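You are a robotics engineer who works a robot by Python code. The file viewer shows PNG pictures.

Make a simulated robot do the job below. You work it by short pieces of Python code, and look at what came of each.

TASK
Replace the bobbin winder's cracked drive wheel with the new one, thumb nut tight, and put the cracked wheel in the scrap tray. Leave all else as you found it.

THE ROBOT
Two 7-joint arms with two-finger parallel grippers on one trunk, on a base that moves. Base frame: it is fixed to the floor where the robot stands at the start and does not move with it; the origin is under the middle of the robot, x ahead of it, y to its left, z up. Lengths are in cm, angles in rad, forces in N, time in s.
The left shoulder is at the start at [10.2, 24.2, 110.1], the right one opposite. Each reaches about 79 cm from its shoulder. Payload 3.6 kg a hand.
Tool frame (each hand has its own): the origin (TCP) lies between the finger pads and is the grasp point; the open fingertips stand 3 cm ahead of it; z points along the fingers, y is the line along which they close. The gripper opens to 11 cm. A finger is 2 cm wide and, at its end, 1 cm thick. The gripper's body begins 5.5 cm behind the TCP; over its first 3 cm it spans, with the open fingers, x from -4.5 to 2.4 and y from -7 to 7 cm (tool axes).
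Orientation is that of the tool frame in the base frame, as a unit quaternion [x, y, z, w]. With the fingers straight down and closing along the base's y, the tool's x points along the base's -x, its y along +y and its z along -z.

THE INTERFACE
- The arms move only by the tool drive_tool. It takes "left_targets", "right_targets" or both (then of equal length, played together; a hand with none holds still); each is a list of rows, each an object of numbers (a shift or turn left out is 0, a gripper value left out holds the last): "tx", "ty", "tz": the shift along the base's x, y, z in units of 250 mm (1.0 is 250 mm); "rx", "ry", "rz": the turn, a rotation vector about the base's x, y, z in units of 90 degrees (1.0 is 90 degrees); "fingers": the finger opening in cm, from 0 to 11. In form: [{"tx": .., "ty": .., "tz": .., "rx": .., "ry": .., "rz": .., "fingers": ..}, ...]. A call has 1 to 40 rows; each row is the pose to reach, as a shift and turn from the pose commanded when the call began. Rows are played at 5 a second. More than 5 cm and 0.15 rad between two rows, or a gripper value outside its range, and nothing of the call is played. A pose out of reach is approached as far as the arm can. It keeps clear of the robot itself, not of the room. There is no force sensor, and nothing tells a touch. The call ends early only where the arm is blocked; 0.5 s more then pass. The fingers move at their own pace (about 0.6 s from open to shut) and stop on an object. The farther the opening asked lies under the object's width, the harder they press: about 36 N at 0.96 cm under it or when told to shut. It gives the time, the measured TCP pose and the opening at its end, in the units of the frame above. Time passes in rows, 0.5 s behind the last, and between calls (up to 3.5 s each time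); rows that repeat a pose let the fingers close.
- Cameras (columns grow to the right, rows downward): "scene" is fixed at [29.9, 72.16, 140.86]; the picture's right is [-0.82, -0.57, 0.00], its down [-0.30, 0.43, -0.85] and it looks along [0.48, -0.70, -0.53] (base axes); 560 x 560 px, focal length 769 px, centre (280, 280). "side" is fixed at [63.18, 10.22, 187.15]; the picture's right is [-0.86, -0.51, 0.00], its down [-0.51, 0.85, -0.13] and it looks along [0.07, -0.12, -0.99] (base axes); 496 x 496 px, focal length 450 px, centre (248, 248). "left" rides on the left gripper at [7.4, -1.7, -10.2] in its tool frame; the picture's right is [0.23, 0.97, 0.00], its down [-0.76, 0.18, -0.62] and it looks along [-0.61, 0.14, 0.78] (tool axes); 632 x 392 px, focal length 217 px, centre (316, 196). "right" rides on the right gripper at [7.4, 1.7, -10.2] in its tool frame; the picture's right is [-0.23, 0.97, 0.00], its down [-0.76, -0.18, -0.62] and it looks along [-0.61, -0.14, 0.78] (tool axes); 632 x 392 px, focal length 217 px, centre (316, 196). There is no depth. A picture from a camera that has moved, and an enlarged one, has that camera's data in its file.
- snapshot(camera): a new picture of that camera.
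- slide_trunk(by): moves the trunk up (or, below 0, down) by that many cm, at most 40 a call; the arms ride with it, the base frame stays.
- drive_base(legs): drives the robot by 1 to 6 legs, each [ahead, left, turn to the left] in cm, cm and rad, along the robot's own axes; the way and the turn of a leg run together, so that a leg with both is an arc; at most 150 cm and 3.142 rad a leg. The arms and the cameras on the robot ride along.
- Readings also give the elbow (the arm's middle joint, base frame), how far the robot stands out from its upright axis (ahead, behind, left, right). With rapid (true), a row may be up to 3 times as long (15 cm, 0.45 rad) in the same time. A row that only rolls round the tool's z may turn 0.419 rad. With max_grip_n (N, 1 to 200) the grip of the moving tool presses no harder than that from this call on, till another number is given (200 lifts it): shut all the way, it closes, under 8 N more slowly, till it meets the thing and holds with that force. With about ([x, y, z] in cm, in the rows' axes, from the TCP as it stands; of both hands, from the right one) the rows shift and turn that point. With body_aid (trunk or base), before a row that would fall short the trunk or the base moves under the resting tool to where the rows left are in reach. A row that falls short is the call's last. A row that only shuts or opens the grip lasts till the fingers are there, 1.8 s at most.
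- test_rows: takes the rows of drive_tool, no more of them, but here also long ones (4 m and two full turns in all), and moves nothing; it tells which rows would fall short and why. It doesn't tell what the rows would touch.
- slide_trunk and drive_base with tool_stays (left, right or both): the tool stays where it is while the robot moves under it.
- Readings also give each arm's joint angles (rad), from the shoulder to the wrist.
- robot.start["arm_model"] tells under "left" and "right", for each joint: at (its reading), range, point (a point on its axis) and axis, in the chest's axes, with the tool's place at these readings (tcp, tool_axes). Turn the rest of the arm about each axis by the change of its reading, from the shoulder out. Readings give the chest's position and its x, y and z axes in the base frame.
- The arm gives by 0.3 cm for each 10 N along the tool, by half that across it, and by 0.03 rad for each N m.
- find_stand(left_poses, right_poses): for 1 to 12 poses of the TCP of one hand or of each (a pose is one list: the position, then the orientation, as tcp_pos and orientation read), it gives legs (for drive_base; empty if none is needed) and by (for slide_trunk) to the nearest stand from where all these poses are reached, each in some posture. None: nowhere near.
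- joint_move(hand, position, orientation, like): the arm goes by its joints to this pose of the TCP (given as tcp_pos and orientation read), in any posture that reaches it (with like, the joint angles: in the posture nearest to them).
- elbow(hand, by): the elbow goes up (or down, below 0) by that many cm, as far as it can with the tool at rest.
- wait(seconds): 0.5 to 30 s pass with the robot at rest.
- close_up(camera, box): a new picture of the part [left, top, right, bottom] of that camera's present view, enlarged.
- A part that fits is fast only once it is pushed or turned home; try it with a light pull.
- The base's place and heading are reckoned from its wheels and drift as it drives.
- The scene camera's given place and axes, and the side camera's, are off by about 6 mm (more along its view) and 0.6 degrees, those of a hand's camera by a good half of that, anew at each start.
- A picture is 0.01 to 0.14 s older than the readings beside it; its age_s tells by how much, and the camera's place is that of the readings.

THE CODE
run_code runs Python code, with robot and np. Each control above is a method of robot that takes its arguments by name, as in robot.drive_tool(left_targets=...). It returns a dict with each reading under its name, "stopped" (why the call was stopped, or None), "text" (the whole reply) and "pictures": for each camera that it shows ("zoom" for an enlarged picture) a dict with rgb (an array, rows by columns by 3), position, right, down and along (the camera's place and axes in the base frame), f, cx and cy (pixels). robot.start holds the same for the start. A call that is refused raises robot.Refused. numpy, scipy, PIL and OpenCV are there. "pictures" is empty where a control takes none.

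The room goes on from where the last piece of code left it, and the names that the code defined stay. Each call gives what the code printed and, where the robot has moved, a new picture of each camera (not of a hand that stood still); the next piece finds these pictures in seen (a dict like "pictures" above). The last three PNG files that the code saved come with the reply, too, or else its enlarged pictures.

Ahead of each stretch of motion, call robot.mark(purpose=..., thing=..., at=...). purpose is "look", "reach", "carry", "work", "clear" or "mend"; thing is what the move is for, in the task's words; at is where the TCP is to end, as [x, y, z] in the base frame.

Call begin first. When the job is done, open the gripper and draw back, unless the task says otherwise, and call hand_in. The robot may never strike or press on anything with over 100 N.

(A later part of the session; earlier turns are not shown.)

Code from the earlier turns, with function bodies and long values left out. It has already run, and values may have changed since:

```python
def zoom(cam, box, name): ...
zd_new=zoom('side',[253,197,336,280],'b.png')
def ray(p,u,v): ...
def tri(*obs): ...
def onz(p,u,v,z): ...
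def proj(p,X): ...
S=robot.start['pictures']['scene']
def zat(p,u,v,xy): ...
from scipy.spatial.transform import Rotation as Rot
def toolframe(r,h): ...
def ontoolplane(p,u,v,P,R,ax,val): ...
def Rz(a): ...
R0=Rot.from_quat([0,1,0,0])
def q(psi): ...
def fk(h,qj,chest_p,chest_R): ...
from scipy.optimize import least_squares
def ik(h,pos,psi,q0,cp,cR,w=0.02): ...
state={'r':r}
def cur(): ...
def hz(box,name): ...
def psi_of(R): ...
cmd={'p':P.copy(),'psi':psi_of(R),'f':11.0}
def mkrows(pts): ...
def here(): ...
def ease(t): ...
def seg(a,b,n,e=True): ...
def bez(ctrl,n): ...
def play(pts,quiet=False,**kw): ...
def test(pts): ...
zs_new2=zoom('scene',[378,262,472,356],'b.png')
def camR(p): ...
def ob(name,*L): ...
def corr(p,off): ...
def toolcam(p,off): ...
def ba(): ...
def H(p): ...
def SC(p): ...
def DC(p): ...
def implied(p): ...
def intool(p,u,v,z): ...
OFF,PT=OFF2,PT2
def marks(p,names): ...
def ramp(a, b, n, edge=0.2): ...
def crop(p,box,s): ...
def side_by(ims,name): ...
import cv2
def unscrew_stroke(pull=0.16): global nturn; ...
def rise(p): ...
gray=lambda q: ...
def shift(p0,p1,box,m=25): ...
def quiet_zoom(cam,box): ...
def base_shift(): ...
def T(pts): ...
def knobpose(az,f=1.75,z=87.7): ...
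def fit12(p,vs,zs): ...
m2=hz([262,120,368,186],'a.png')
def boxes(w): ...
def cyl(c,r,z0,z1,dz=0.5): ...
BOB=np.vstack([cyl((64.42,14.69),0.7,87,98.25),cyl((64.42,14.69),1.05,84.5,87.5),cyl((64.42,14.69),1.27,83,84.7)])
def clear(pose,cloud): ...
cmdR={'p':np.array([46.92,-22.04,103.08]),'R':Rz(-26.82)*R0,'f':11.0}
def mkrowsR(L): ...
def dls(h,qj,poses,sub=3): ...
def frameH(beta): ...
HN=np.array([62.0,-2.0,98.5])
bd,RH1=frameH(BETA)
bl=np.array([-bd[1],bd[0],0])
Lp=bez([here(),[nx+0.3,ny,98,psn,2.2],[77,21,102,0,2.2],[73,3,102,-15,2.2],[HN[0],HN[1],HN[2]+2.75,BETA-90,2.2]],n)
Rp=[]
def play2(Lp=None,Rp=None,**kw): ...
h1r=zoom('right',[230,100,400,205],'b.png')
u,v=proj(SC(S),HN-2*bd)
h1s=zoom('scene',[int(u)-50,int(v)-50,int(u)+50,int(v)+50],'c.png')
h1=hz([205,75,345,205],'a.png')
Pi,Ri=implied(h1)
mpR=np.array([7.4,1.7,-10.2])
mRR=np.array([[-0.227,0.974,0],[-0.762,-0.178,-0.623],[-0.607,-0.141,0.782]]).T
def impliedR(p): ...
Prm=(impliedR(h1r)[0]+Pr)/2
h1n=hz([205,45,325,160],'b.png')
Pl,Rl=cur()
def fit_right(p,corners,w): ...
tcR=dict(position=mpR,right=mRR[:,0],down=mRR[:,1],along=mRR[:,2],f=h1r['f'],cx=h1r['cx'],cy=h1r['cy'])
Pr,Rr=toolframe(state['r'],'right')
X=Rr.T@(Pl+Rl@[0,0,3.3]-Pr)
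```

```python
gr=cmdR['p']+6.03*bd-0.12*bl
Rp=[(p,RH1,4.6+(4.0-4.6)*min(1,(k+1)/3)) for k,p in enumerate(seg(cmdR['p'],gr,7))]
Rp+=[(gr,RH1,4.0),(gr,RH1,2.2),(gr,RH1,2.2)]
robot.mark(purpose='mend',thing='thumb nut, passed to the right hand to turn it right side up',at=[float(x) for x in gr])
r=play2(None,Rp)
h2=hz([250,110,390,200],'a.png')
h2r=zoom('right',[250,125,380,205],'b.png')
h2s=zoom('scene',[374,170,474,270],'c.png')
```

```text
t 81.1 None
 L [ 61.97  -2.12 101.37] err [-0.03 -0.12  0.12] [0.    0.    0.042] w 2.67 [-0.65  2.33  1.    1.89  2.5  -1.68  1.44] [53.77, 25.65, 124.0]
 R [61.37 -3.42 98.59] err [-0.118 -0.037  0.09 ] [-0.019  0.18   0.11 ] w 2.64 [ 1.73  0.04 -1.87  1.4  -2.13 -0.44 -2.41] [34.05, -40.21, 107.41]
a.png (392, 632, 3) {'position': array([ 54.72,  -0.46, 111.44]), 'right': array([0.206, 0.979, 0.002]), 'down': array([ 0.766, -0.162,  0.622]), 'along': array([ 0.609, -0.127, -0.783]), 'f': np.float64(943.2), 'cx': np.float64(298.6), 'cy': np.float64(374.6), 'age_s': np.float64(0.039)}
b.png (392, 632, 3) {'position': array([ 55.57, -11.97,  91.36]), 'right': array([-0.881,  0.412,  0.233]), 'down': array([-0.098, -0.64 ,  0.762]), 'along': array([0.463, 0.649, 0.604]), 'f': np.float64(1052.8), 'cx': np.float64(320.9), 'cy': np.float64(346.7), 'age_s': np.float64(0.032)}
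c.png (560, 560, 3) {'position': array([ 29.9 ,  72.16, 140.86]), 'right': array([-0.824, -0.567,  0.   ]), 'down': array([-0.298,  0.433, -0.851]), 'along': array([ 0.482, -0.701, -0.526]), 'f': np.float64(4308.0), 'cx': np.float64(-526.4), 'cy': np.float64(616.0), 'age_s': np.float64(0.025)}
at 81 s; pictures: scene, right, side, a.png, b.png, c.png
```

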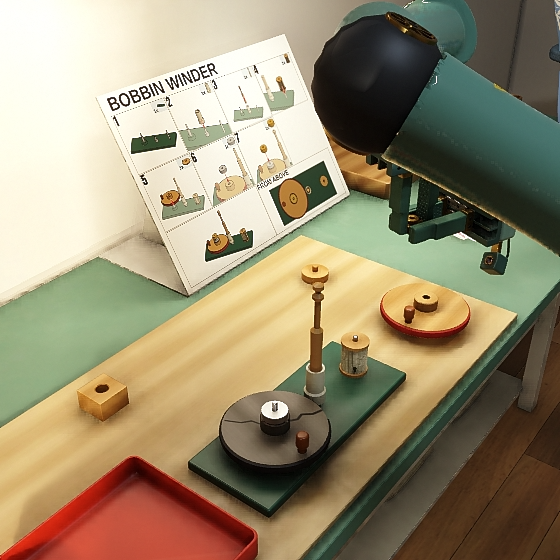

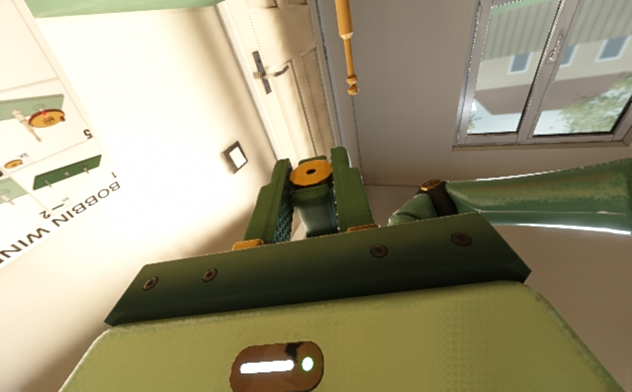

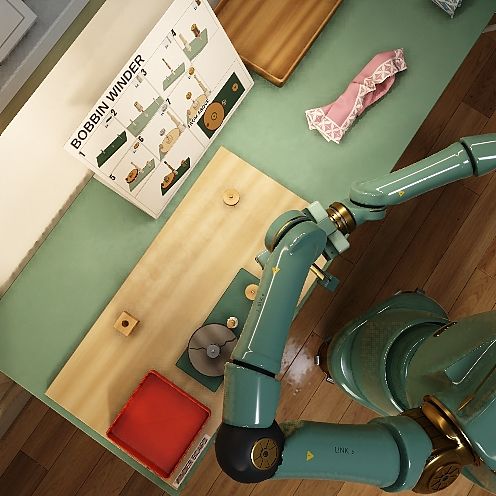

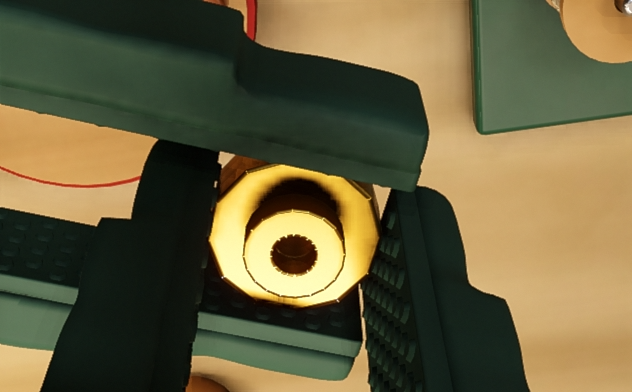

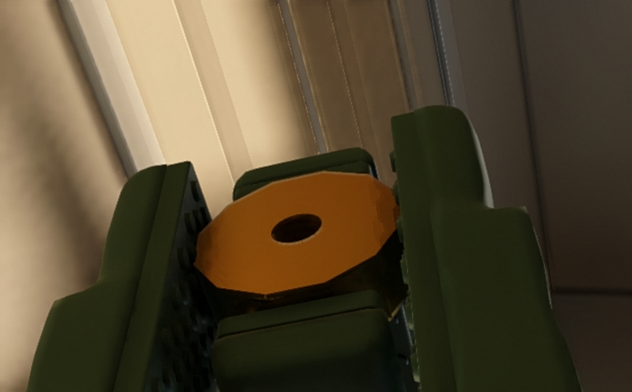

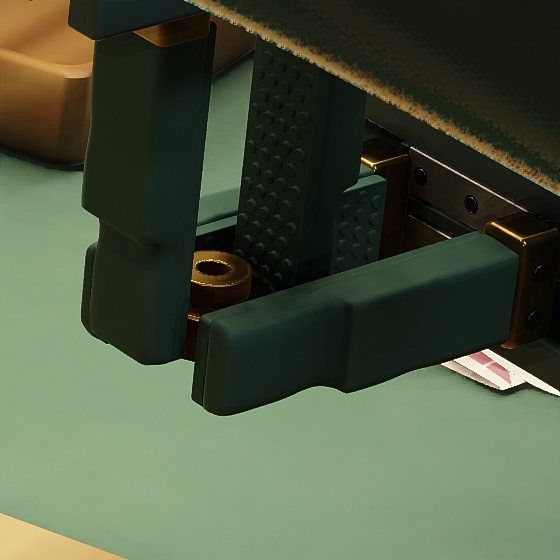

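```python
HL=here().copy();GR=gr.copy()
robot.mark(purpose='clear',thing='thumb nut',at=[62.0,-2.0,104.0])
r=play2([np.r_[HL[:4],4.2],np.r_[HL[:2],HL[2]+0.7,HL[3],4.4],np.r_[HL[:2],HL[2]+1.8,HL[3],4.4],np.r_[HL[:2],HL[2]+2.8,HL[3],4.4]],None)
h3r=zoom('right',[250,125,380,205],'b.png')
print(shift(h2r,h3r,(250,195,345,260)))
PSW=-60.0
n=28
Lp=bez([here(),[60.5,4,105.5,-28,4.4],[58,16,105,-45,4.4],[64.83,23,104,PSW,4.4],[64.83,22.0,99,PSW,4.4],[64.83,22.0,92.0,PSW,4.4]],n)
print([round(float(clear(p,BOB)),1) for p in Lp])
WAIT=np.array([58.0,-24.0,98.5])
Rp=[]
for k,c in enumerate(bez([GR,GR-9*bd,WAIT+[0,5,0],WAIT],n)):
    t=max(0,(k+1-3)/(n-3));t=0.7*t+0.3*(3*t*t-2*t**3)
    Rp.append((c,Rot.from_rotvec(bd*np.pi*t)*RH1,2.2))
print(max((Rp[i][1]*Rp[i-1][1].inv()).magnitude() for i in range(1,n)))
print(robot.test_rows(left_targets=mkrows(Lp),right_targets=mkrowsR(Rp))['text'])
```

```text
t 83.4 None
 L [ 62.09  -2.13 103.88] err [ 0.09 -0.13 -0.17] [ 0.161  0.199 -0.182] w 4.34 [-0.61  2.34  1.01  1.85  2.58 -1.75  1.45] [53.19, 25.4, 124.94]
 R [61.34 -3.41 98.59] err [-0.148 -0.027  0.09 ] [-0.062  0.249 -0.07 ] w 2.64 [ 1.73  0.03 -1.87  1.4  -2.14 -0.44 -2.4 ] [34.24, -40.24, 107.32]
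b.png (392, 632, 3) {'position': array([ 55.56, -11.98,  91.36]), 'right': array([-0.882,  0.41 ,  0.232]), 'down': array([-0.097, -0.64 ,  0.763]), 'along': array([0.461, 0.65 , 0.604]), 'f': np.float64(1052.8), 'cx': np.float64(320.9), 'cy': np.float64(346.7), 'age_s': np.float64(0.035)}
(0, 0, 1.0)
[12.6, 11.9, 11.1, 10.1, 9.0, 7.9, 6.7, 5.5, 4.5, 3.6, 3.1, 2.9, 2.7, 3.0, 3.1, 3.1, 3.3, 3.7, 4.0, 4.1, 4.3, 4.3, 4.4, 3.9, 3.4, 2.8, 2.2, 1.8]
0.1444831027756562
every row is in reach
at 83 s; pictures: scene, right, left, side, b.png
```

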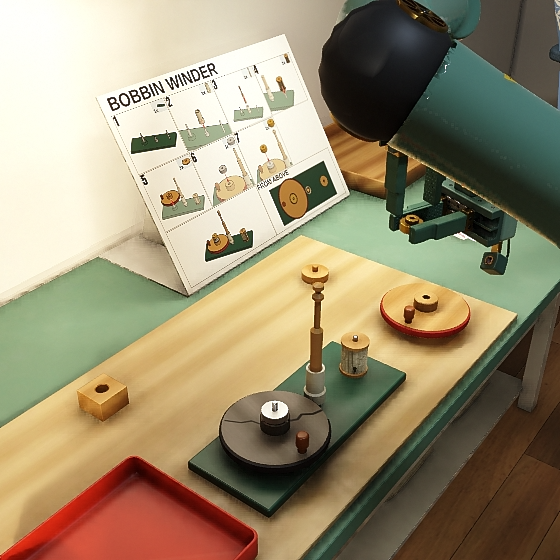

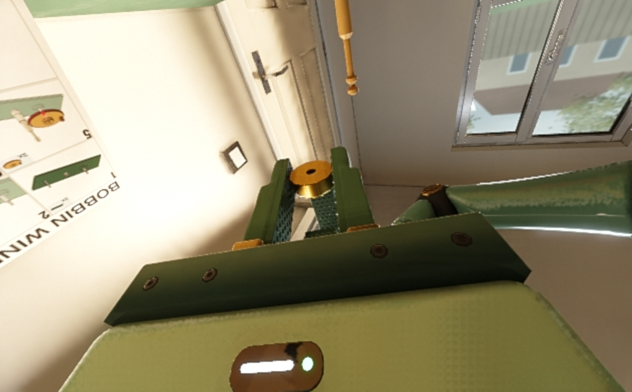

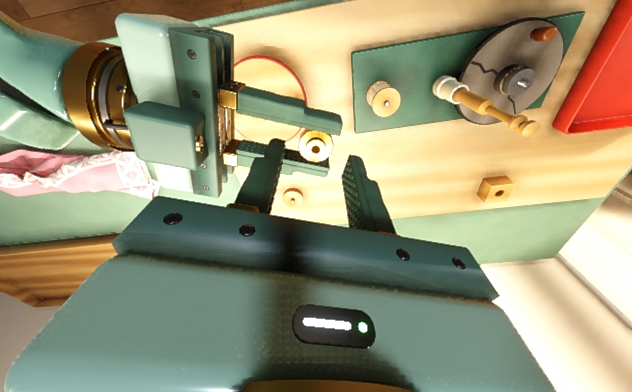

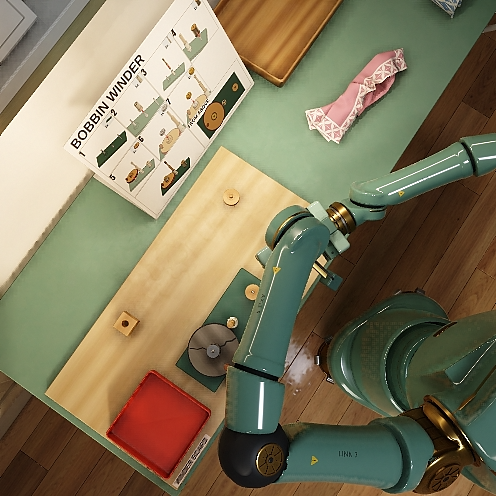

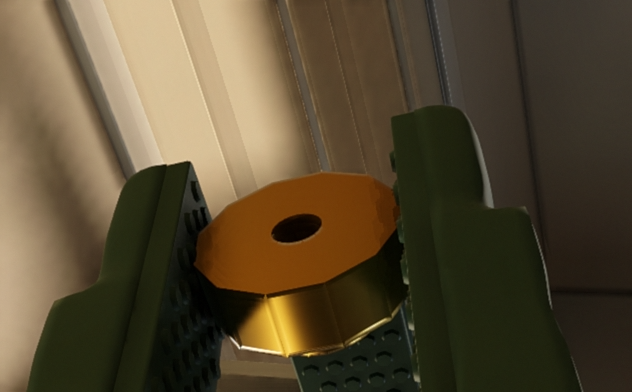

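```python
Lp=bez([here(),[60.5,4,106,-28,4.4],[57.5,16,106,-45,4.4],[64.83,23.5,105,PSW,4.4],[64.83,21.97,100,PSW,4.4],[64.83,21.97,94,PSW,4.4],[64.83,21.97,88.9,PSW,4.4]],n)
print([round(float(clear(p,BOB)),1) for p in Lp])
robot.mark(purpose='reach',thing='spacer washer',at=[64.83,21.97,88.65])
r=play2(Lp,Rp)
w1=hz([262,120,368,186],'a.png')
w1s=zoom('scene',[235,362,329,456],'b.png')
h4r=zoom('right',[250,125,380,205],'c.png')
print(shift(h2r,h4r,(250,195,345,260)))
```

```text
[12.5, 11.7, 10.7, 9.6, 8.3, 7.0, 5.8, 4.8, 4.0, 3.7, 3.4, 3.4, 3.6, 3.3, 3.4, 3.8, 4.1, 4.2, 4.3, 4.3, 3.9, 3.3, 2.5, 1.8, 1.6, 1.6, 1.6, 1.6]
t 90.0 None
 L [64.82 21.92 88.88] err [-0.01 -0.05 -0.02] [ 0.073  0.355 -0.001] w 4.34 [-0.55  1.57  0.7   1.96  2.11 -1.81  0.38] [44.1, 41.63, 110.4]
 R [ 57.86 -24.04  98.49] err [-0.14 -0.04 -0.01] [ 0.025  0.112 -0.07 ] w 2.64 [ 1.99  0.4  -2.27  1.51 -1.97 -0.98  0.98] [27.1, -50.0, 114.12]
a.png (392, 632, 3) {'position': array([59.83, 27.42, 99.11]), 'right': array([ 0.728,  0.685, -0.002]), 'down': array([ 0.538, -0.571,  0.62 ]), 'along': array([ 0.424, -0.452, -0.785]), 'f': np.float64(1286.2), 'cx': np.float64(321.9), 'cy': np.float64(451.4), 'age_s': np.float64(0.05)}
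b.png (560, 560, 3) {'position': array([ 29.9 ,  72.16, 140.86]), 'right': array([-0.824, -0.567,  0.   ]), 'down': array([-0.298,  0.433, -0.851]), 'along': array([ 0.482, -0.701, -0.526]), 'f': np.float64(4583.0), 'cx': np.float64(268.1), 'cy': np.float64(-488.5), 'age_s': np.float64(0.037)}
c.png (392, 632, 3) {'position': array([ 55.17, -34.  , 106.04]), 'right': array([ 0.88 , -0.416, -0.23 ]), 'down': array([-0.429, -0.487, -0.761]), 'along': array([ 0.204,  0.768, -0.607]), 'f': np.float64(1052.8), 'cx': np.float64(320.9), 'cy': np.float64(346.7), 'age_s': np.float64(0.044)}
(2, 1, 0.53)
at 90 s; pictures: scene, right, left, side, a.png, b.png, c.png
```

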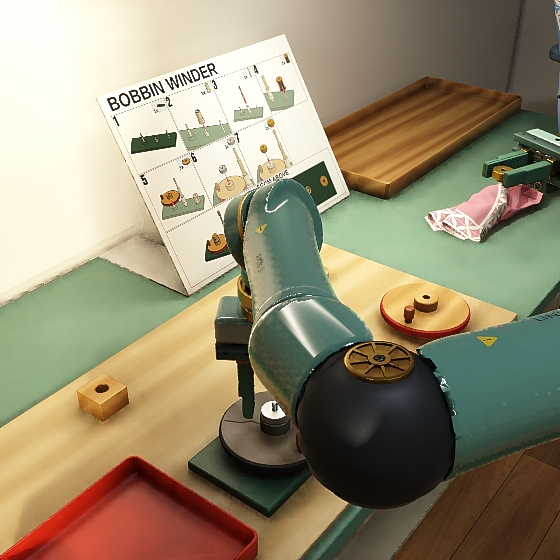

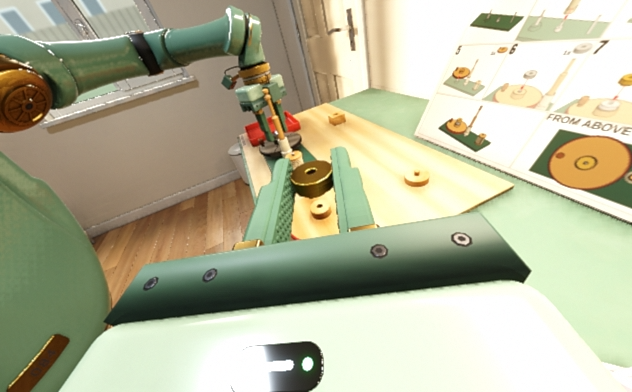

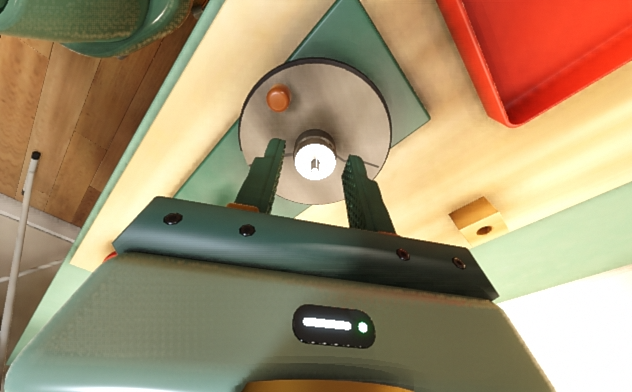

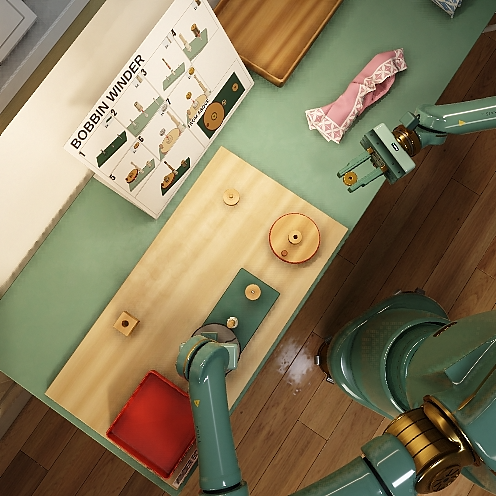

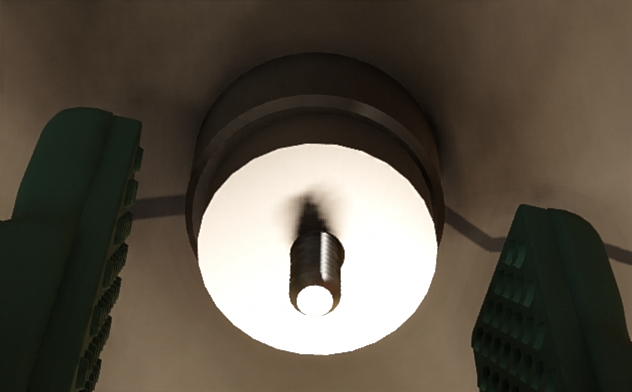

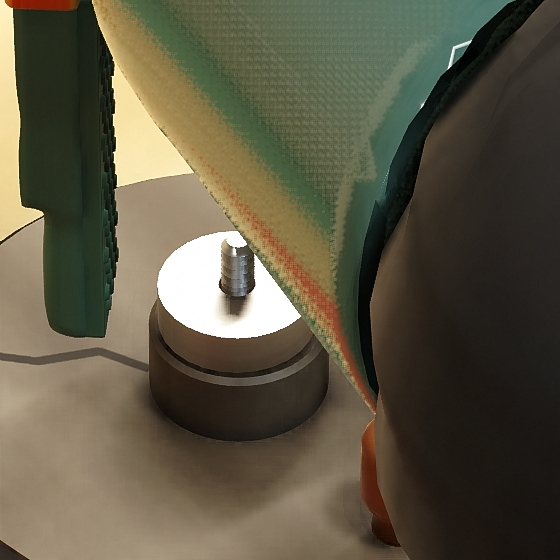

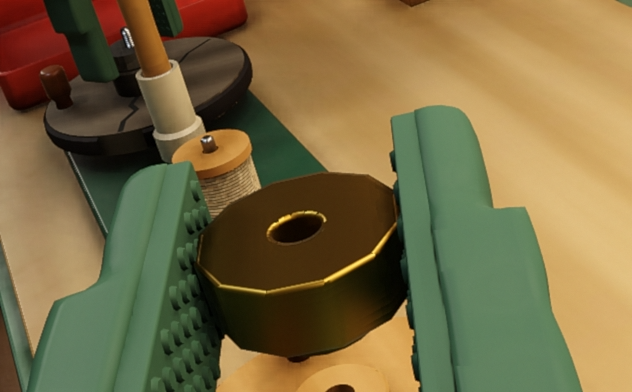

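```python
def circfit(W):
    Am=np.c_[2*W[:,:2],np.ones(len(W))];s=np.linalg.lstsq(Am,(W[:,:2]**2).sum(1),rcond=None)[0];rad=np.sqrt(s[2]+s[0]**2+s[1]**2)
    return s[:2],rad,np.std(np.linalg.norm(W[:,:2]-s[:2],axis=1))
def contour(mask,seed):
    n_,lab=cv2.connectedComponents(mask.astype(np.uint8));m=(lab==lab[seed[1],seed[0]]).astype(np.uint8)
    c=max(cv2.findContours(m,cv2.RETR_EXTERNAL,cv2.CHAIN_APPROX_NONE)[0],key=len)[:,0,:].astype(float)+0.5
    return c
c=contour(gray(w1)>170,(240,270))
for z in (2.3,2.45,2.6):
    print(z,circfit(np.array([intool(w1,u,v,z) for u,v in c[::4]])),'post top',intool(w1,315,301,z-1.05))
Pi,Ri=implied(w1);print(Pi)
print('tip',tri((H(w1),521,205),(SC(w1s),105,337)),'post top',tri((H(w1),315,301),(SC(w1s),238,241)),'washer',tri((H(w1),317.5,252),(SC(w1s),237,286)))
sr=zoom('right',[255,115,315,160],'a.png')
```

```text
2.3 (array([ 0.149, -0.016]), np.float64(1.361674632292224), np.float64(0.004256989985117068)) post top [ 0.177 -0.039  1.25 ]
2.45 (array([0.067, 0.002]), np.float64(1.37739877826695), np.float64(0.0043061482277335465)) post top [ 0.087 -0.02   1.4  ]
2.6 (array([-0.016,  0.02 ]), np.float64(1.393122924241676), np.float64(0.004355306470350068)) post top [-0.002 -0.001  1.55 ]
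[64.983 21.896 88.881]
tip (array([66.517, 23.758, 85.509]), [0.074, 0.074]) post top (array([65.096, 21.682, 86.901]), [0.06, 0.06]) washer (array([65.049, 21.768, 85.936]), [0.052, 0.052])
a.png (392, 632, 3) {'position': array([ 55.17, -34.  , 106.04]), 'right': array([ 0.88 , -0.416, -0.23 ]), 'down': array([-0.429, -0.487, -0.761]), 'along': array([ 0.204,  0.768, -0.607]), 'f': np.float64(1886.4), 'cx': np.float64(586.0), 'cy': np.float64(705.6), 'age_s': np.float64(0.044)}
at 90 s; pictures: a.png
```

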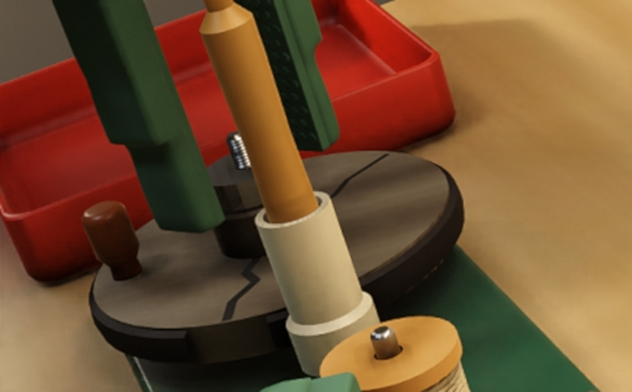

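```python
wx,wy=64.83,21.97
robot.mark(purpose='reach',thing='spacer washer',at=[wx,wy,88.6])
r=play2([[wx,wy,88.6,PSW,3.8],[wx,wy,88.6,PSW,3.8],[wx,wy,88.6,PSW,2.3],[wx,wy,88.6,PSW,2.3]])
w2=hz([262,120,368,186],'a.png')
robot.mark(purpose='carry',thing='spacer washer',at=[76.5,22.0,83.9])
r=play2(seg(here(),[wx,wy,91.4,PSW,2.3],9))
w3=hz([262,120,368,186],'b.png')
w3s=zoom('scene',[235,352,329,446],'c.png')
print(base_shift())
```

```text
t 91.0 None
 L [64.88 21.85 88.67] err [ 0.05 -0.12  0.07] [ 0.172  0.298 -0.001] w 2.64 [-0.56  1.57  0.69  1.96  2.1  -1.8   0.38] [44.1, 41.63, 110.4]
 R [ 57.85 -24.04  98.5 ] err [-0.15 -0.04  0.  ] [-0.087  0.137 -0.182] w 2.64 [ 1.99  0.4  -2.27  1.51 -1.97 -0.98  0.98] [27.1, -50.0, 114.12]
a.png (392, 632, 3) {'position': array([59.73, 27.38, 99.06]), 'right': array([ 0.728,  0.686, -0.001]), 'down': array([ 0.539, -0.571,  0.62 ]), 'along': array([ 0.424, -0.452, -0.785]), 'f': np.float64(1286.2), 'cx': np.float64(321.9), 'cy': np.float64(451.4), 'age_s': np.float64(0.052)}
t 93.1 None
 L [64.81 21.97 91.45] err [-0.02  0.    0.05] [ 0.073  0.355 -0.001] w 2.64 [-0.5   1.57  0.73  1.97  2.19 -1.92  0.44] [43.56, 41.69, 110.39]
 R [ 57.86 -24.03  98.5 ] err [-0.14 -0.03  0.  ] [ 0.025  0.112 -0.294] w 2.64 [ 1.99  0.4  -2.27  1.51 -1.97 -0.98  0.98] [27.1, -50.0, 114.12]
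b.png (392, 632, 3) {'position': array([ 59.79,  27.46, 101.72]), 'right': array([ 0.728,  0.685, -0.003]), 'down': array([ 0.54 , -0.571,  0.619]), 'along': array([ 0.422, -0.453, -0.786]), 'f': np.float64(1286.2), 'cx': np.float64(321.9), 'cy': np.float64(451.4), 'age_s': np.float64(0.054)}
c.png (560, 560, 3) {'position': array([ 29.9 ,  72.16, 140.86]), 'right': array([-0.824, -0.567,  0.   ]), 'down': array([-0.298,  0.433, -0.851]), 'along': array([ 0.482, -0.701, -0.526]), 'f': np.float64(4583.0), 'cx': np.float64(268.1), 'cy': np.float64(-428.9), 'age_s': np.float64(0.041)}
((0, 0, 0.98), (1, 0, 0.92))
at 93 s; pictures: scene, right, left, side, a.png, b.png, c.png
```

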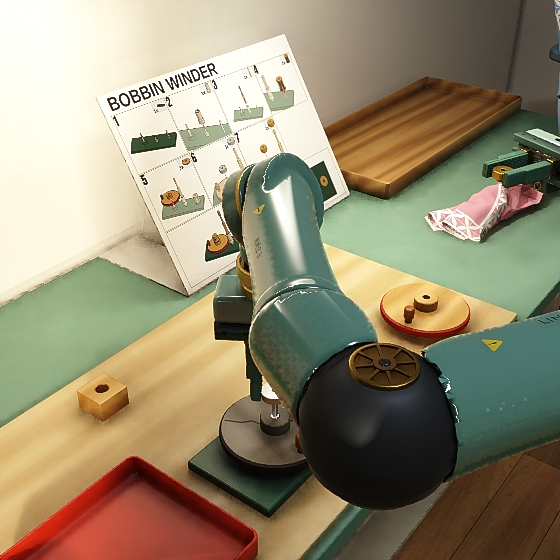

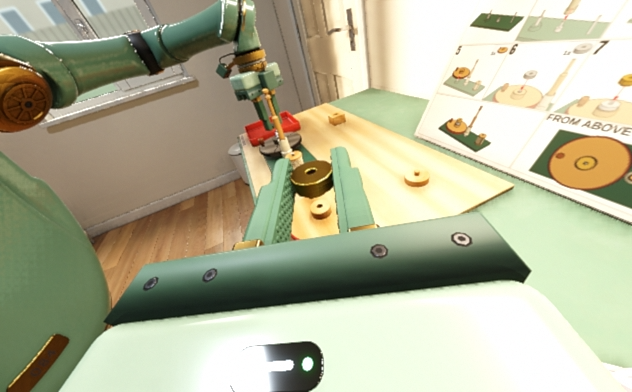

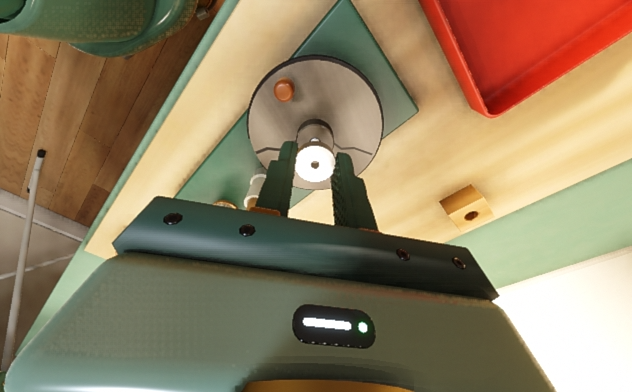

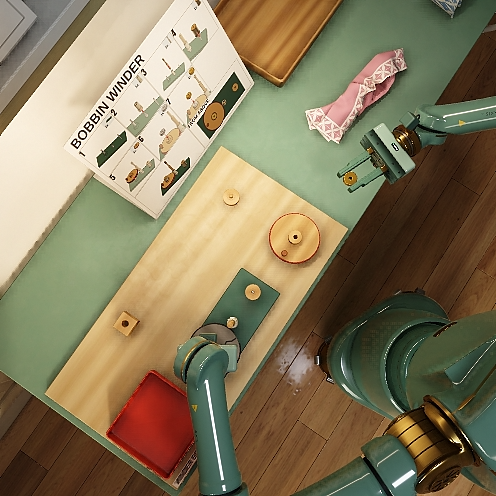

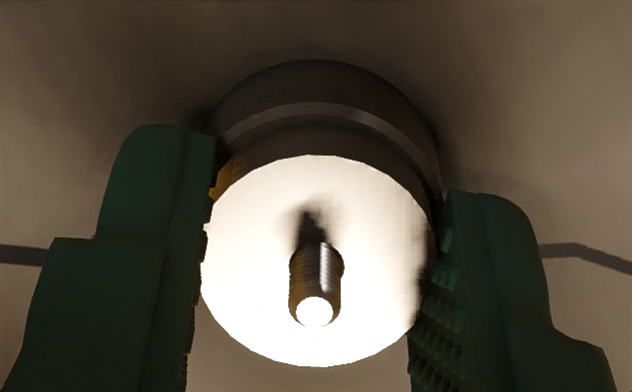

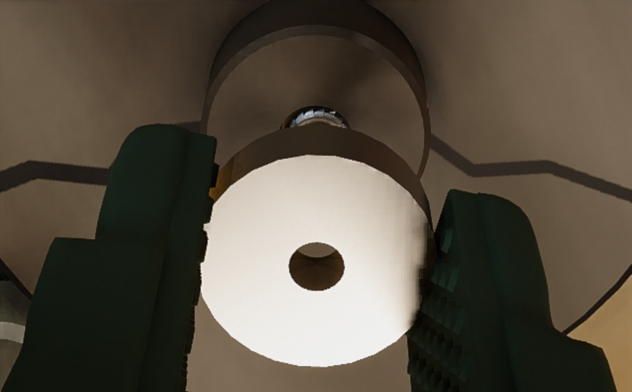

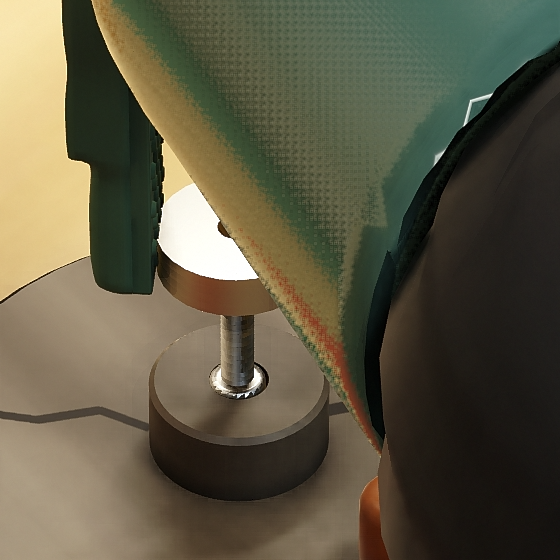

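```python
WP=(76.3,22.0)
Lp=bez([here(),[wx+2,wy,93,PSW,2.3],[WP[0],WP[1],93,PSW,2.3],[WP[0],WP[1],88,PSW,2.3],[WP[0],WP[1],84.5,PSW,2.3]],14)
Lp+=[[WP[0],WP[1],84.0,PSW,2.3],[WP[0],WP[1],83.75,PSW,2.3]]
print([round(float(clear(p,BOB)),1) for p in Lp])
r=play2(Lp)
w4=hz([262,120,368,186],'a.png')
u,v=proj(SC(S),[WP[0],WP[1],81.5])
w4s=zoom('scene',[int(u)-47,int(v)-47,int(u)+47,int(v)+47],'b.png')
c=contour(gray(w4)>gray(w4)[230,260]*0.7,(260,230))
print(circfit(np.array([intool(w4,u,v,2.3) for u,v in c[::4]])))
```

```text
[1.9, 2.3, 1.8, 1.7, 2.5, 3.7, 5.0, 6.0, 6.8, 7.3, 7.5, 7.2, 7.0, 6.9, 6.8, 6.8]
t 96.5 None
 L [76.31 21.88 83.9 ] err [ 0.01 -0.12  0.15] [ 0.157  0.042 -0.001] w 2.64 [-0.93  2.    0.69  1.38  2.23 -1.33 -0.11] [52.31, 33.62, 114.6]
 R [ 57.85 -24.05  98.49] err [-0.15 -0.05 -0.01] [-0.044  0.068 -0.002] w 2.64 [ 1.98  0.4  -2.27  1.5  -1.97 -0.99  0.98] [27.08, -50.03, 114.13]
a.png (392, 632, 3) {'position': array([71.18, 27.47, 94.15]), 'right': array([0.73 , 0.684, 0.   ]), 'down': array([ 0.535, -0.571,  0.622]), 'along': array([ 0.426, -0.454, -0.783]), 'f': np.float64(1286.2), 'cx': np.float64(321.9), 'cy': np.float64(451.4), 'age_s': np.float64(0.026)}
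b.png (560, 560, 3) {'position': array([ 29.9 ,  72.16, 140.86]), 'right': array([-0.824, -0.567,  0.   ]), 'down': array([-0.298,  0.433, -0.851]), 'along': array([ 0.482, -0.701, -0.526]), 'f': np.float64(4583.0), 'cx': np.float64(804.3), 'cy': np.float64(-446.8), 'age_s': np.float64(0.046)}
(array([-0.249, -0.013]), np.float64(1.2047992725500176), np.float64(0.16402086302929428))
at 97 s; pictures: scene, right, left, side, a.png, b.png
```

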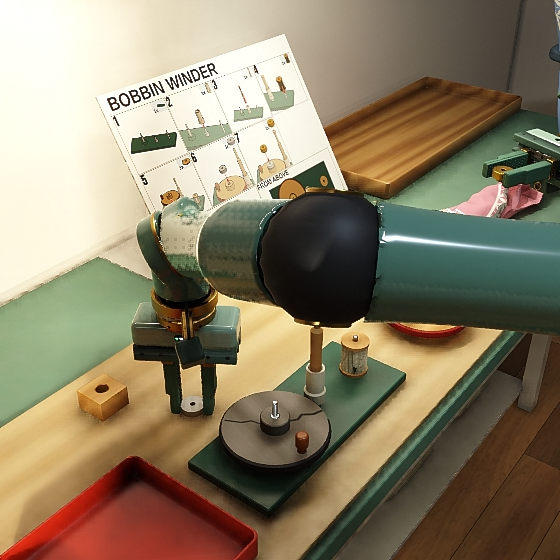

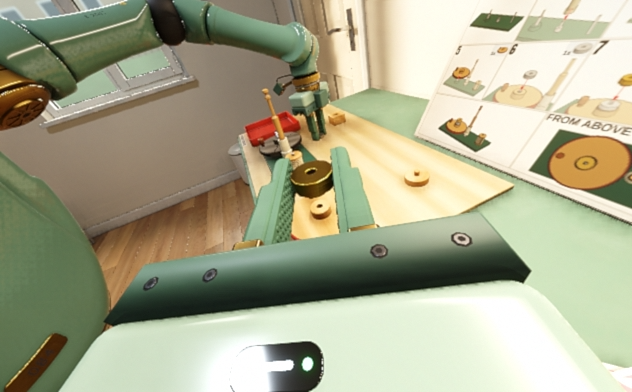

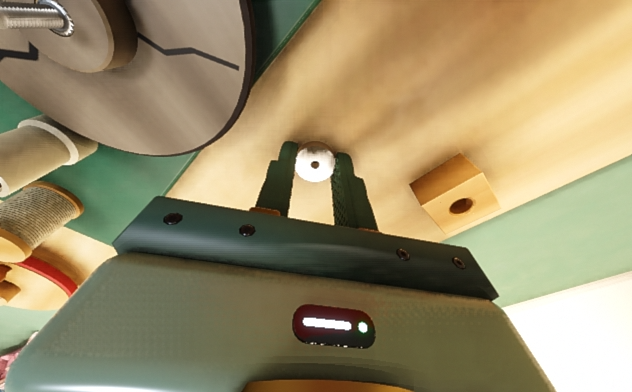

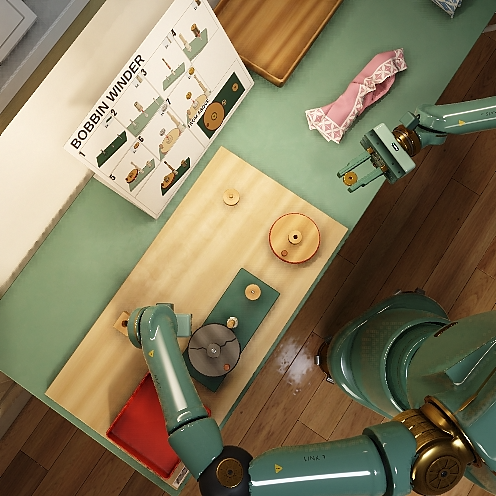

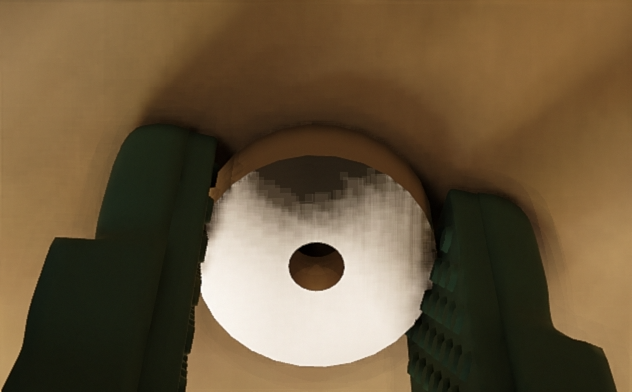

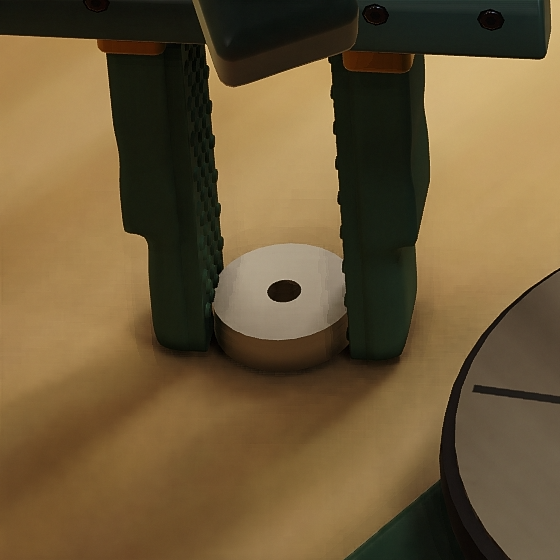

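```python
robot.mark(purpose='clear',thing='spacer washer',at=[WP[0],WP[1],85.5])
r=play2([[WP[0],WP[1],83.75,PSW,3.8],[WP[0],WP[1],84.3,PSW,4.2],[WP[0],WP[1],85.5,PSW,4.6]])
w5=hz([262,120,368,186],'a.png')
robot.mark(purpose='reach',thing='cracked drive wheel',at=[wx,wy,87.4])
Lp=bez([here(),[WP[0],WP[1],93,PSW,4.6],[70,22.3,94.5,PSW,4.6],[wx,wy,95,PSW,4.6],[wx,wy,91,PSW,4.6],[wx,wy,87.4,PSW,4.6]],15)
print(np.array(Lp)[:,[0,2]].T,[round(float(clear(p,BOB)),1) for p in Lp])
r=play2(Lp)
o1=hz([262,120,368,186],'b.png')
o1s=zoom('scene',[235,362,329,456],'c.png')
```

```text
t 98.1 None
 L [76.35 22.   85.53] err [0.05 0.   0.03] [ 0.     0.    -0.001] w 4.55 [-0.87  1.99  0.68  1.39  2.25 -1.38 -0.09] [52.09, 33.91, 115.0]
 R [ 57.95 -24.14  98.53] err [-0.05 -0.14  0.03] [ 0.025  0.112 -0.294] w 2.64 [ 1.98  0.4  -2.27  1.5  -1.97 -0.99  0.98] [27.08, -50.03, 114.13]
a.png (392, 632, 3) {'position': array([71.19, 27.55, 95.81]), 'right': array([ 0.729,  0.684, -0.001]), 'down': array([ 0.536, -0.57 ,  0.622]), 'along': array([ 0.426, -0.454, -0.783]), 'f': np.float64(1286.2), 'cx': np.float64(321.9), 'cy': np.float64(451.4), 'age_s': np.float64(0.028)}
[[76.205 75.833 75.096 73.981 72.558 70.96  69.353 67.894 66.702 65.833
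  65.281 64.987 64.866 64.833 64.83 ]
 [86.897 88.449 89.968 91.305 92.355 93.053 93.364 93.284 92.841 92.095
  91.136 90.077 89.036 88.118 87.4  ]] [7.6, 7.3, 6.6, 5.7, 4.5, 3.1, 2.2, 1.8, 2.1, 2.3, 1.9, 1.7, 1.7, 1.6, 1.4]
t 101.4 None
 L [64.9  22.01 87.51] err [0.07 0.04 0.11] [ 0.214  0.141 -0.001] w 4.55 [-0.43  1.58  0.52  1.96  2.06 -1.74  0.35] [44.35, 41.64, 110.44]
 R [ 57.96 -24.14  98.51] err [-0.04 -0.14  0.01] [-0.044  0.068 -0.002] w 2.64 [ 1.99  0.4  -2.27  1.51 -1.97 -0.99  0.98] [27.08, -50.03, 114.13]
b.png (392, 632, 3) {'position': array([59.79, 27.6 , 97.65]), 'right': array([0.728, 0.685, 0.   ]), 'down': array([ 0.538, -0.571,  0.62 ]), 'along': array([ 0.425, -0.452, -0.784]), 'f': np.float64(1286.2), 'cx': np.float64(321.9), 'cy': np.float64(451.4), 'age_s': np.float64(0.032)}
c.png (560, 560, 3) {'position': array([ 29.9 ,  72.16, 140.86]), 'right': array([-0.824, -0.567,  0.   ]), 'down': array([-0.298,  0.433, -0.851]), 'along': array([ 0.482, -0.701, -0.526]), 'f': np.float64(4583.0), 'cx': np.float64(268.1), 'cy': np.float64(-488.5), 'age_s': np.float64(0.052)}
at 101 s; pictures: scene, right, left, side, a.png, b.png, c.png
```

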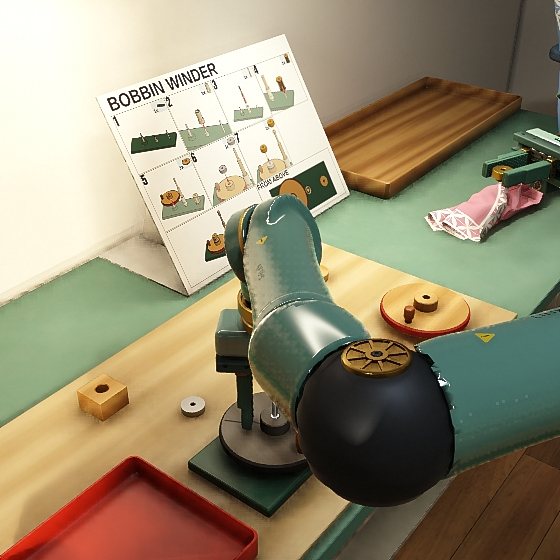

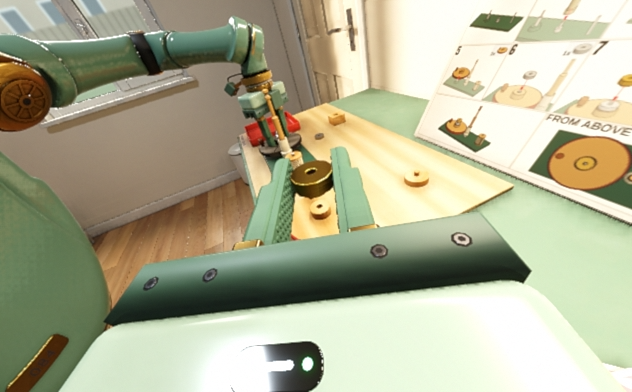

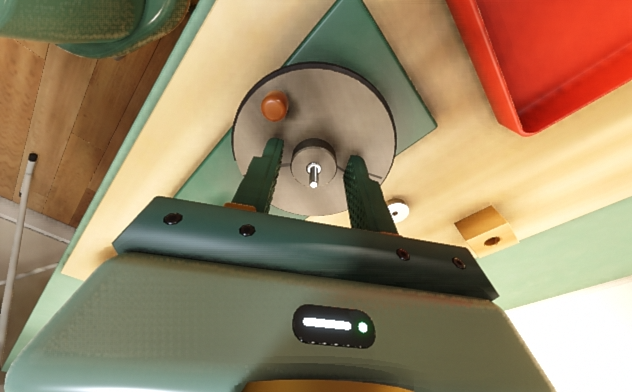

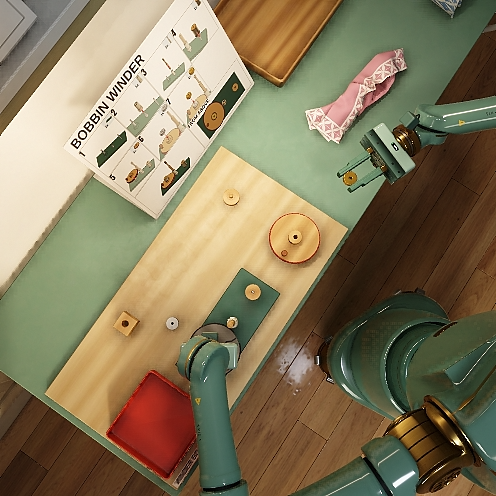

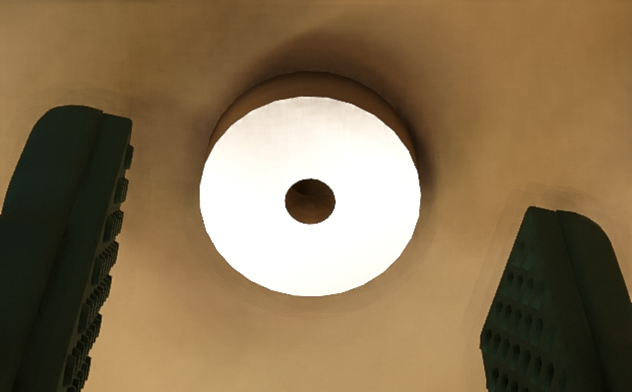

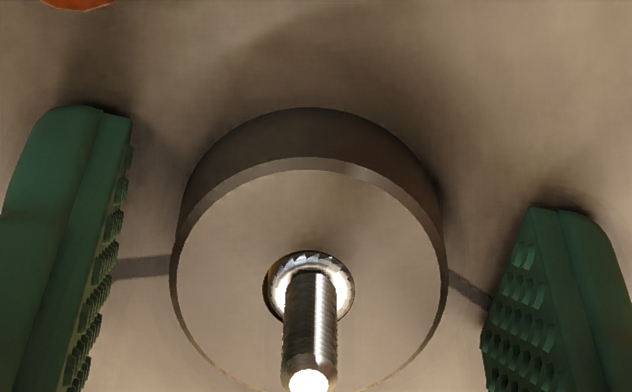

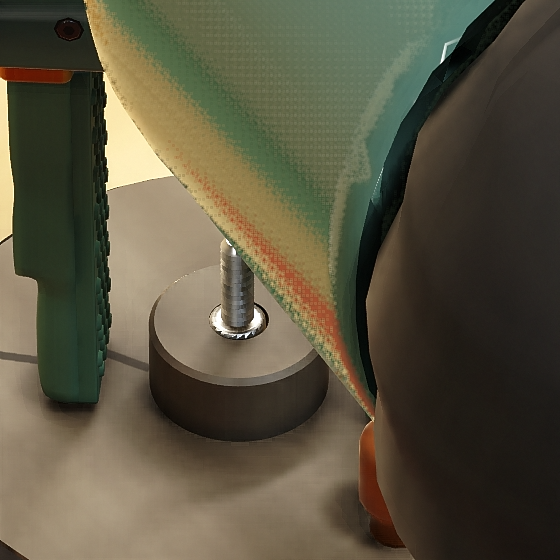

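```python
print(intool(o1,309,286,1.9),intool(o1,309,383,0.05))
hx,hy=64.79,21.94
r=play2([[hx,hy,87.35,PSW,4.0],[hx,hy,87.35,PSW,2.5],[hx,hy,87.35,PSW,2.5]])
o2=hz([262,125,368,191],'a.png')
robot.mark(purpose='carry',thing='cracked drive wheel',at=[67.0,41.8,86.0])
r=play2(seg(here(),[hx,hy,88.6,PSW,2.5],5))
o3=hz([262,125,368,191],'b.png')
o3s=zoom('scene',[200,362,340,502],'c.png')
print(base_shift())
```

```text
[-0.035 -0.067  1.9  ] [-0.067 -0.032  0.05 ]
t 102.6 None
 L [64.91 21.96 87.46] err [0.12 0.02 0.11] [0.073 0.355 0.098] w 3.05 [-0.43  1.58  0.51  1.96  2.06 -1.73  0.35] [44.09, 41.78, 110.54]
 R [ 57.96 -24.14  98.52] err [-0.04 -0.14  0.02] [-0.044  0.068 -0.138] w 2.64 [ 1.99  0.4  -2.27  1.51 -1.97 -0.99  0.98] [27.08, -50.03, 114.13]
a.png (392, 632, 3) {'position': array([59.84, 27.5 , 97.66]), 'right': array([ 0.729,  0.685, -0.003]), 'down': array([ 0.538, -0.57 ,  0.621]), 'along': array([ 0.424, -0.454, -0.784]), 'f': np.float64(1286.2), 'cx': np.float64(321.9), 'cy': np.float64(421.7), 'age_s': np.float64(0.034)}
t 103.9 None
 L [64.93 22.   88.57] err [ 0.14  0.06 -0.03] [0.214 0.141 0.098] w 3.05 [-0.4   1.57  0.53  1.96  2.1  -1.79  0.38] [44.26, 42.17, 110.36]
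 R [ 57.96 -24.15  98.52] err [-0.04 -0.15  0.02] [ 0.025  0.112 -0.294] w 2.64 [ 1.99  0.4  -2.27  1.51 -1.97 -0.99  0.98] [27.08, -50.03, 114.13]
b.png (392, 632, 3) {'position': array([59.69, 27.59, 98.93]), 'right': array([ 0.73 ,  0.684, -0.001]), 'down': array([ 0.536, -0.572,  0.62 ]), 'along': array([ 0.424, -0.453, -0.784]), 'f': np.float64(1286.2), 'cx': np.float64(321.9), 'cy': np.float64(421.7), 'age_s': np.float64(0.035)}
c.png (560, 560, 3) {'position': array([ 29.9 ,  72.16, 140.86]), 'right': array([-0.824, -0.567,  0.   ]), 'down': array([-0.298,  0.433, -0.851]), 'along': array([ 0.482, -0.701, -0.526]), 'f': np.float64(3077.2), 'cx': np.float64(320.0), 'cy': np.float64(-328.0), 'age_s': np.float64(0.022)}
((0, 0, 0.98), (0, -1, 0.75))
at 104 s; pictures: scene, left, side, a.png, b.png, c.png
```

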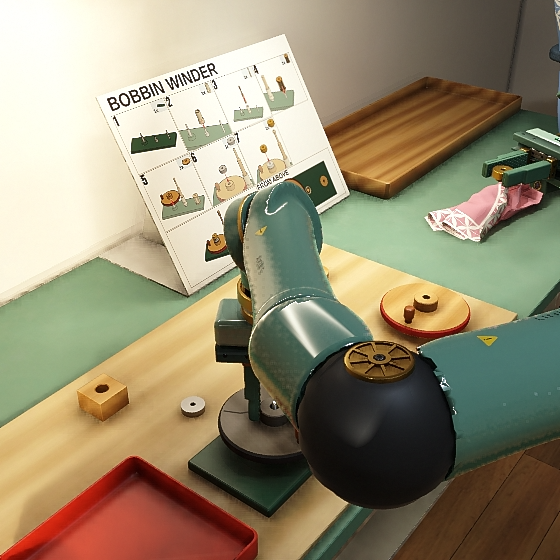

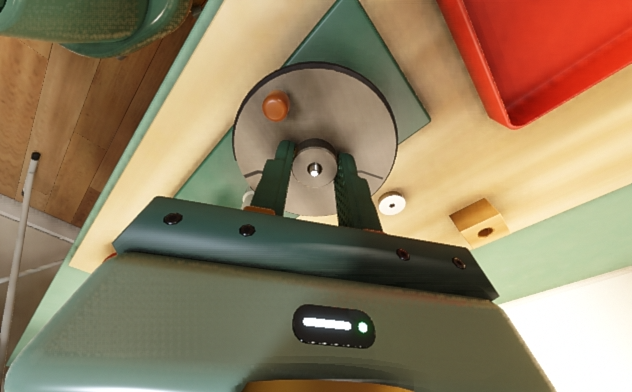

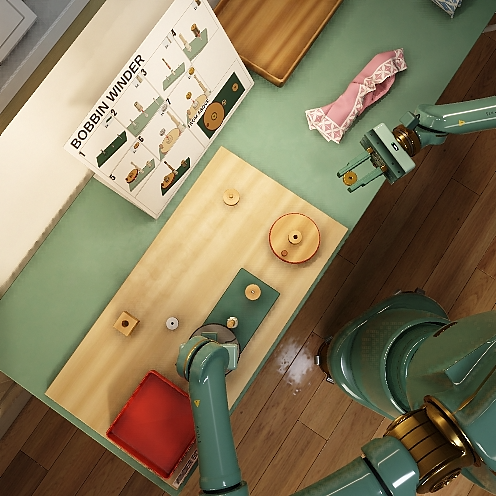

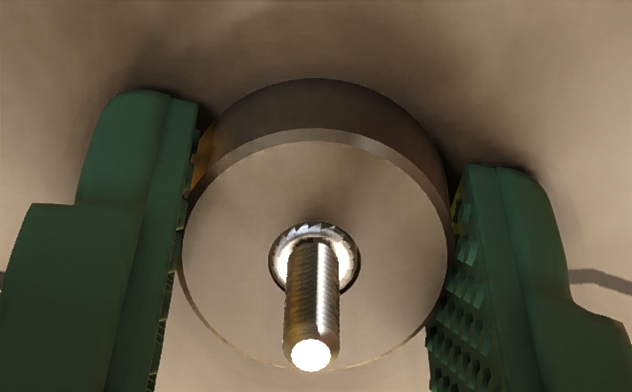

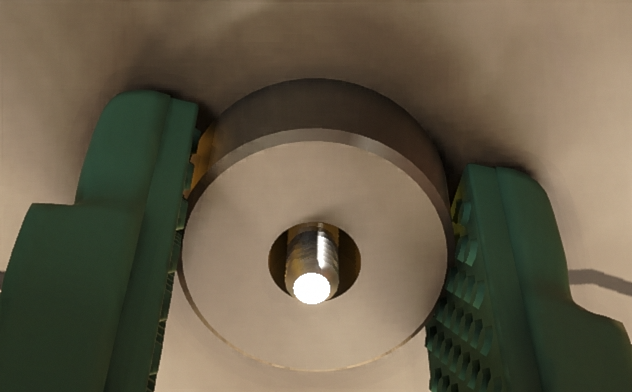

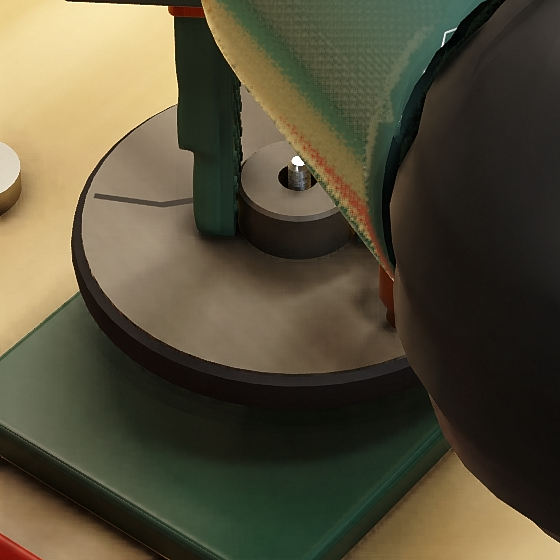

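```python
r=play2(seg(here(),[hx,hy,92.7,PSW,2.5],10))
o4=hz([262,125,368,191],'/tmp/x.png')
o4b=hz([180,10,460,210],'a.png')
o4s=zoom('scene',[200,342,340,482],'b.png')
o4r=zoom('right',[250,112,320,165],'c.png')
print(base_shift(),shift(o3,o4,(200,100,430,200)))
```

```text
t 106.5 None
 L [64.82 21.84 92.8 ] err [ 0.03 -0.1   0.1 ] [0.214 0.141 0.098] w 3.05 [-0.32  1.57  0.59  1.97  2.23 -1.98  0.47] [44.15, 41.75, 110.57]
 R [ 57.97 -24.15  98.51] err [-0.03 -0.15  0.01] [ 0.025  0.112 -0.294] w 2.64 [ 1.99  0.4  -2.27  1.51 -1.97 -0.99  0.98] [27.08, -50.03, 114.13]
/tmp/x.png (392, 632, 3) {'position': array([ 59.85,  27.4 , 103.05]), 'right': array([ 0.73 ,  0.684, -0.   ]), 'down': array([ 0.537, -0.573,  0.62 ]), 'along': array([ 0.424, -0.452, -0.785]), 'f': np.float64(1286.2), 'cx': np.float64(321.9), 'cy': np.float64(421.7), 'age_s': np.float64(0.055)}
a.png (392, 632, 3) {'position': array([ 59.85,  27.4 , 103.05]), 'right': array([ 0.73 ,  0.684, -0.   ]), 'down': array([ 0.537, -0.573,  0.62 ]), 'along': array([ 0.424, -0.452, -0.785]), 'f': np.float64(424.4), 'cx': np.float64(308.2), 'cy': np.float64(364.6), 'age_s': np.float64(0.055)}
b.png (560, 560, 3) {'position': array([ 29.9 ,  72.16, 140.86]), 'right': array([-0.824, -0.567,  0.   ]), 'down': array([-0.298,  0.433, -0.851]), 'along': array([ 0.482, -0.701, -0.526]), 'f': np.float64(3077.2), 'cx': np.float64(320.0), 'cy': np.float64(-248.0), 'age_s': np.float64(0.042)}
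c.png (392, 632, 3) {'position': array([ 55.24, -33.94, 106.06]), 'right': array([ 0.882, -0.413, -0.229]), 'down': array([-0.427, -0.489, -0.761]), 'along': array([ 0.202,  0.768, -0.608]), 'f': np.float64(1601.7), 'cx': np.float64(545.3), 'cy': np.float64(621.3), 'age_s': np.float64(0.049)}
((0, 0, 0.98), (0, -1, 0.77)) (0, 0, 1.0)
at 106 s; pictures: scene, left, side, a.png, b.png, c.png
```

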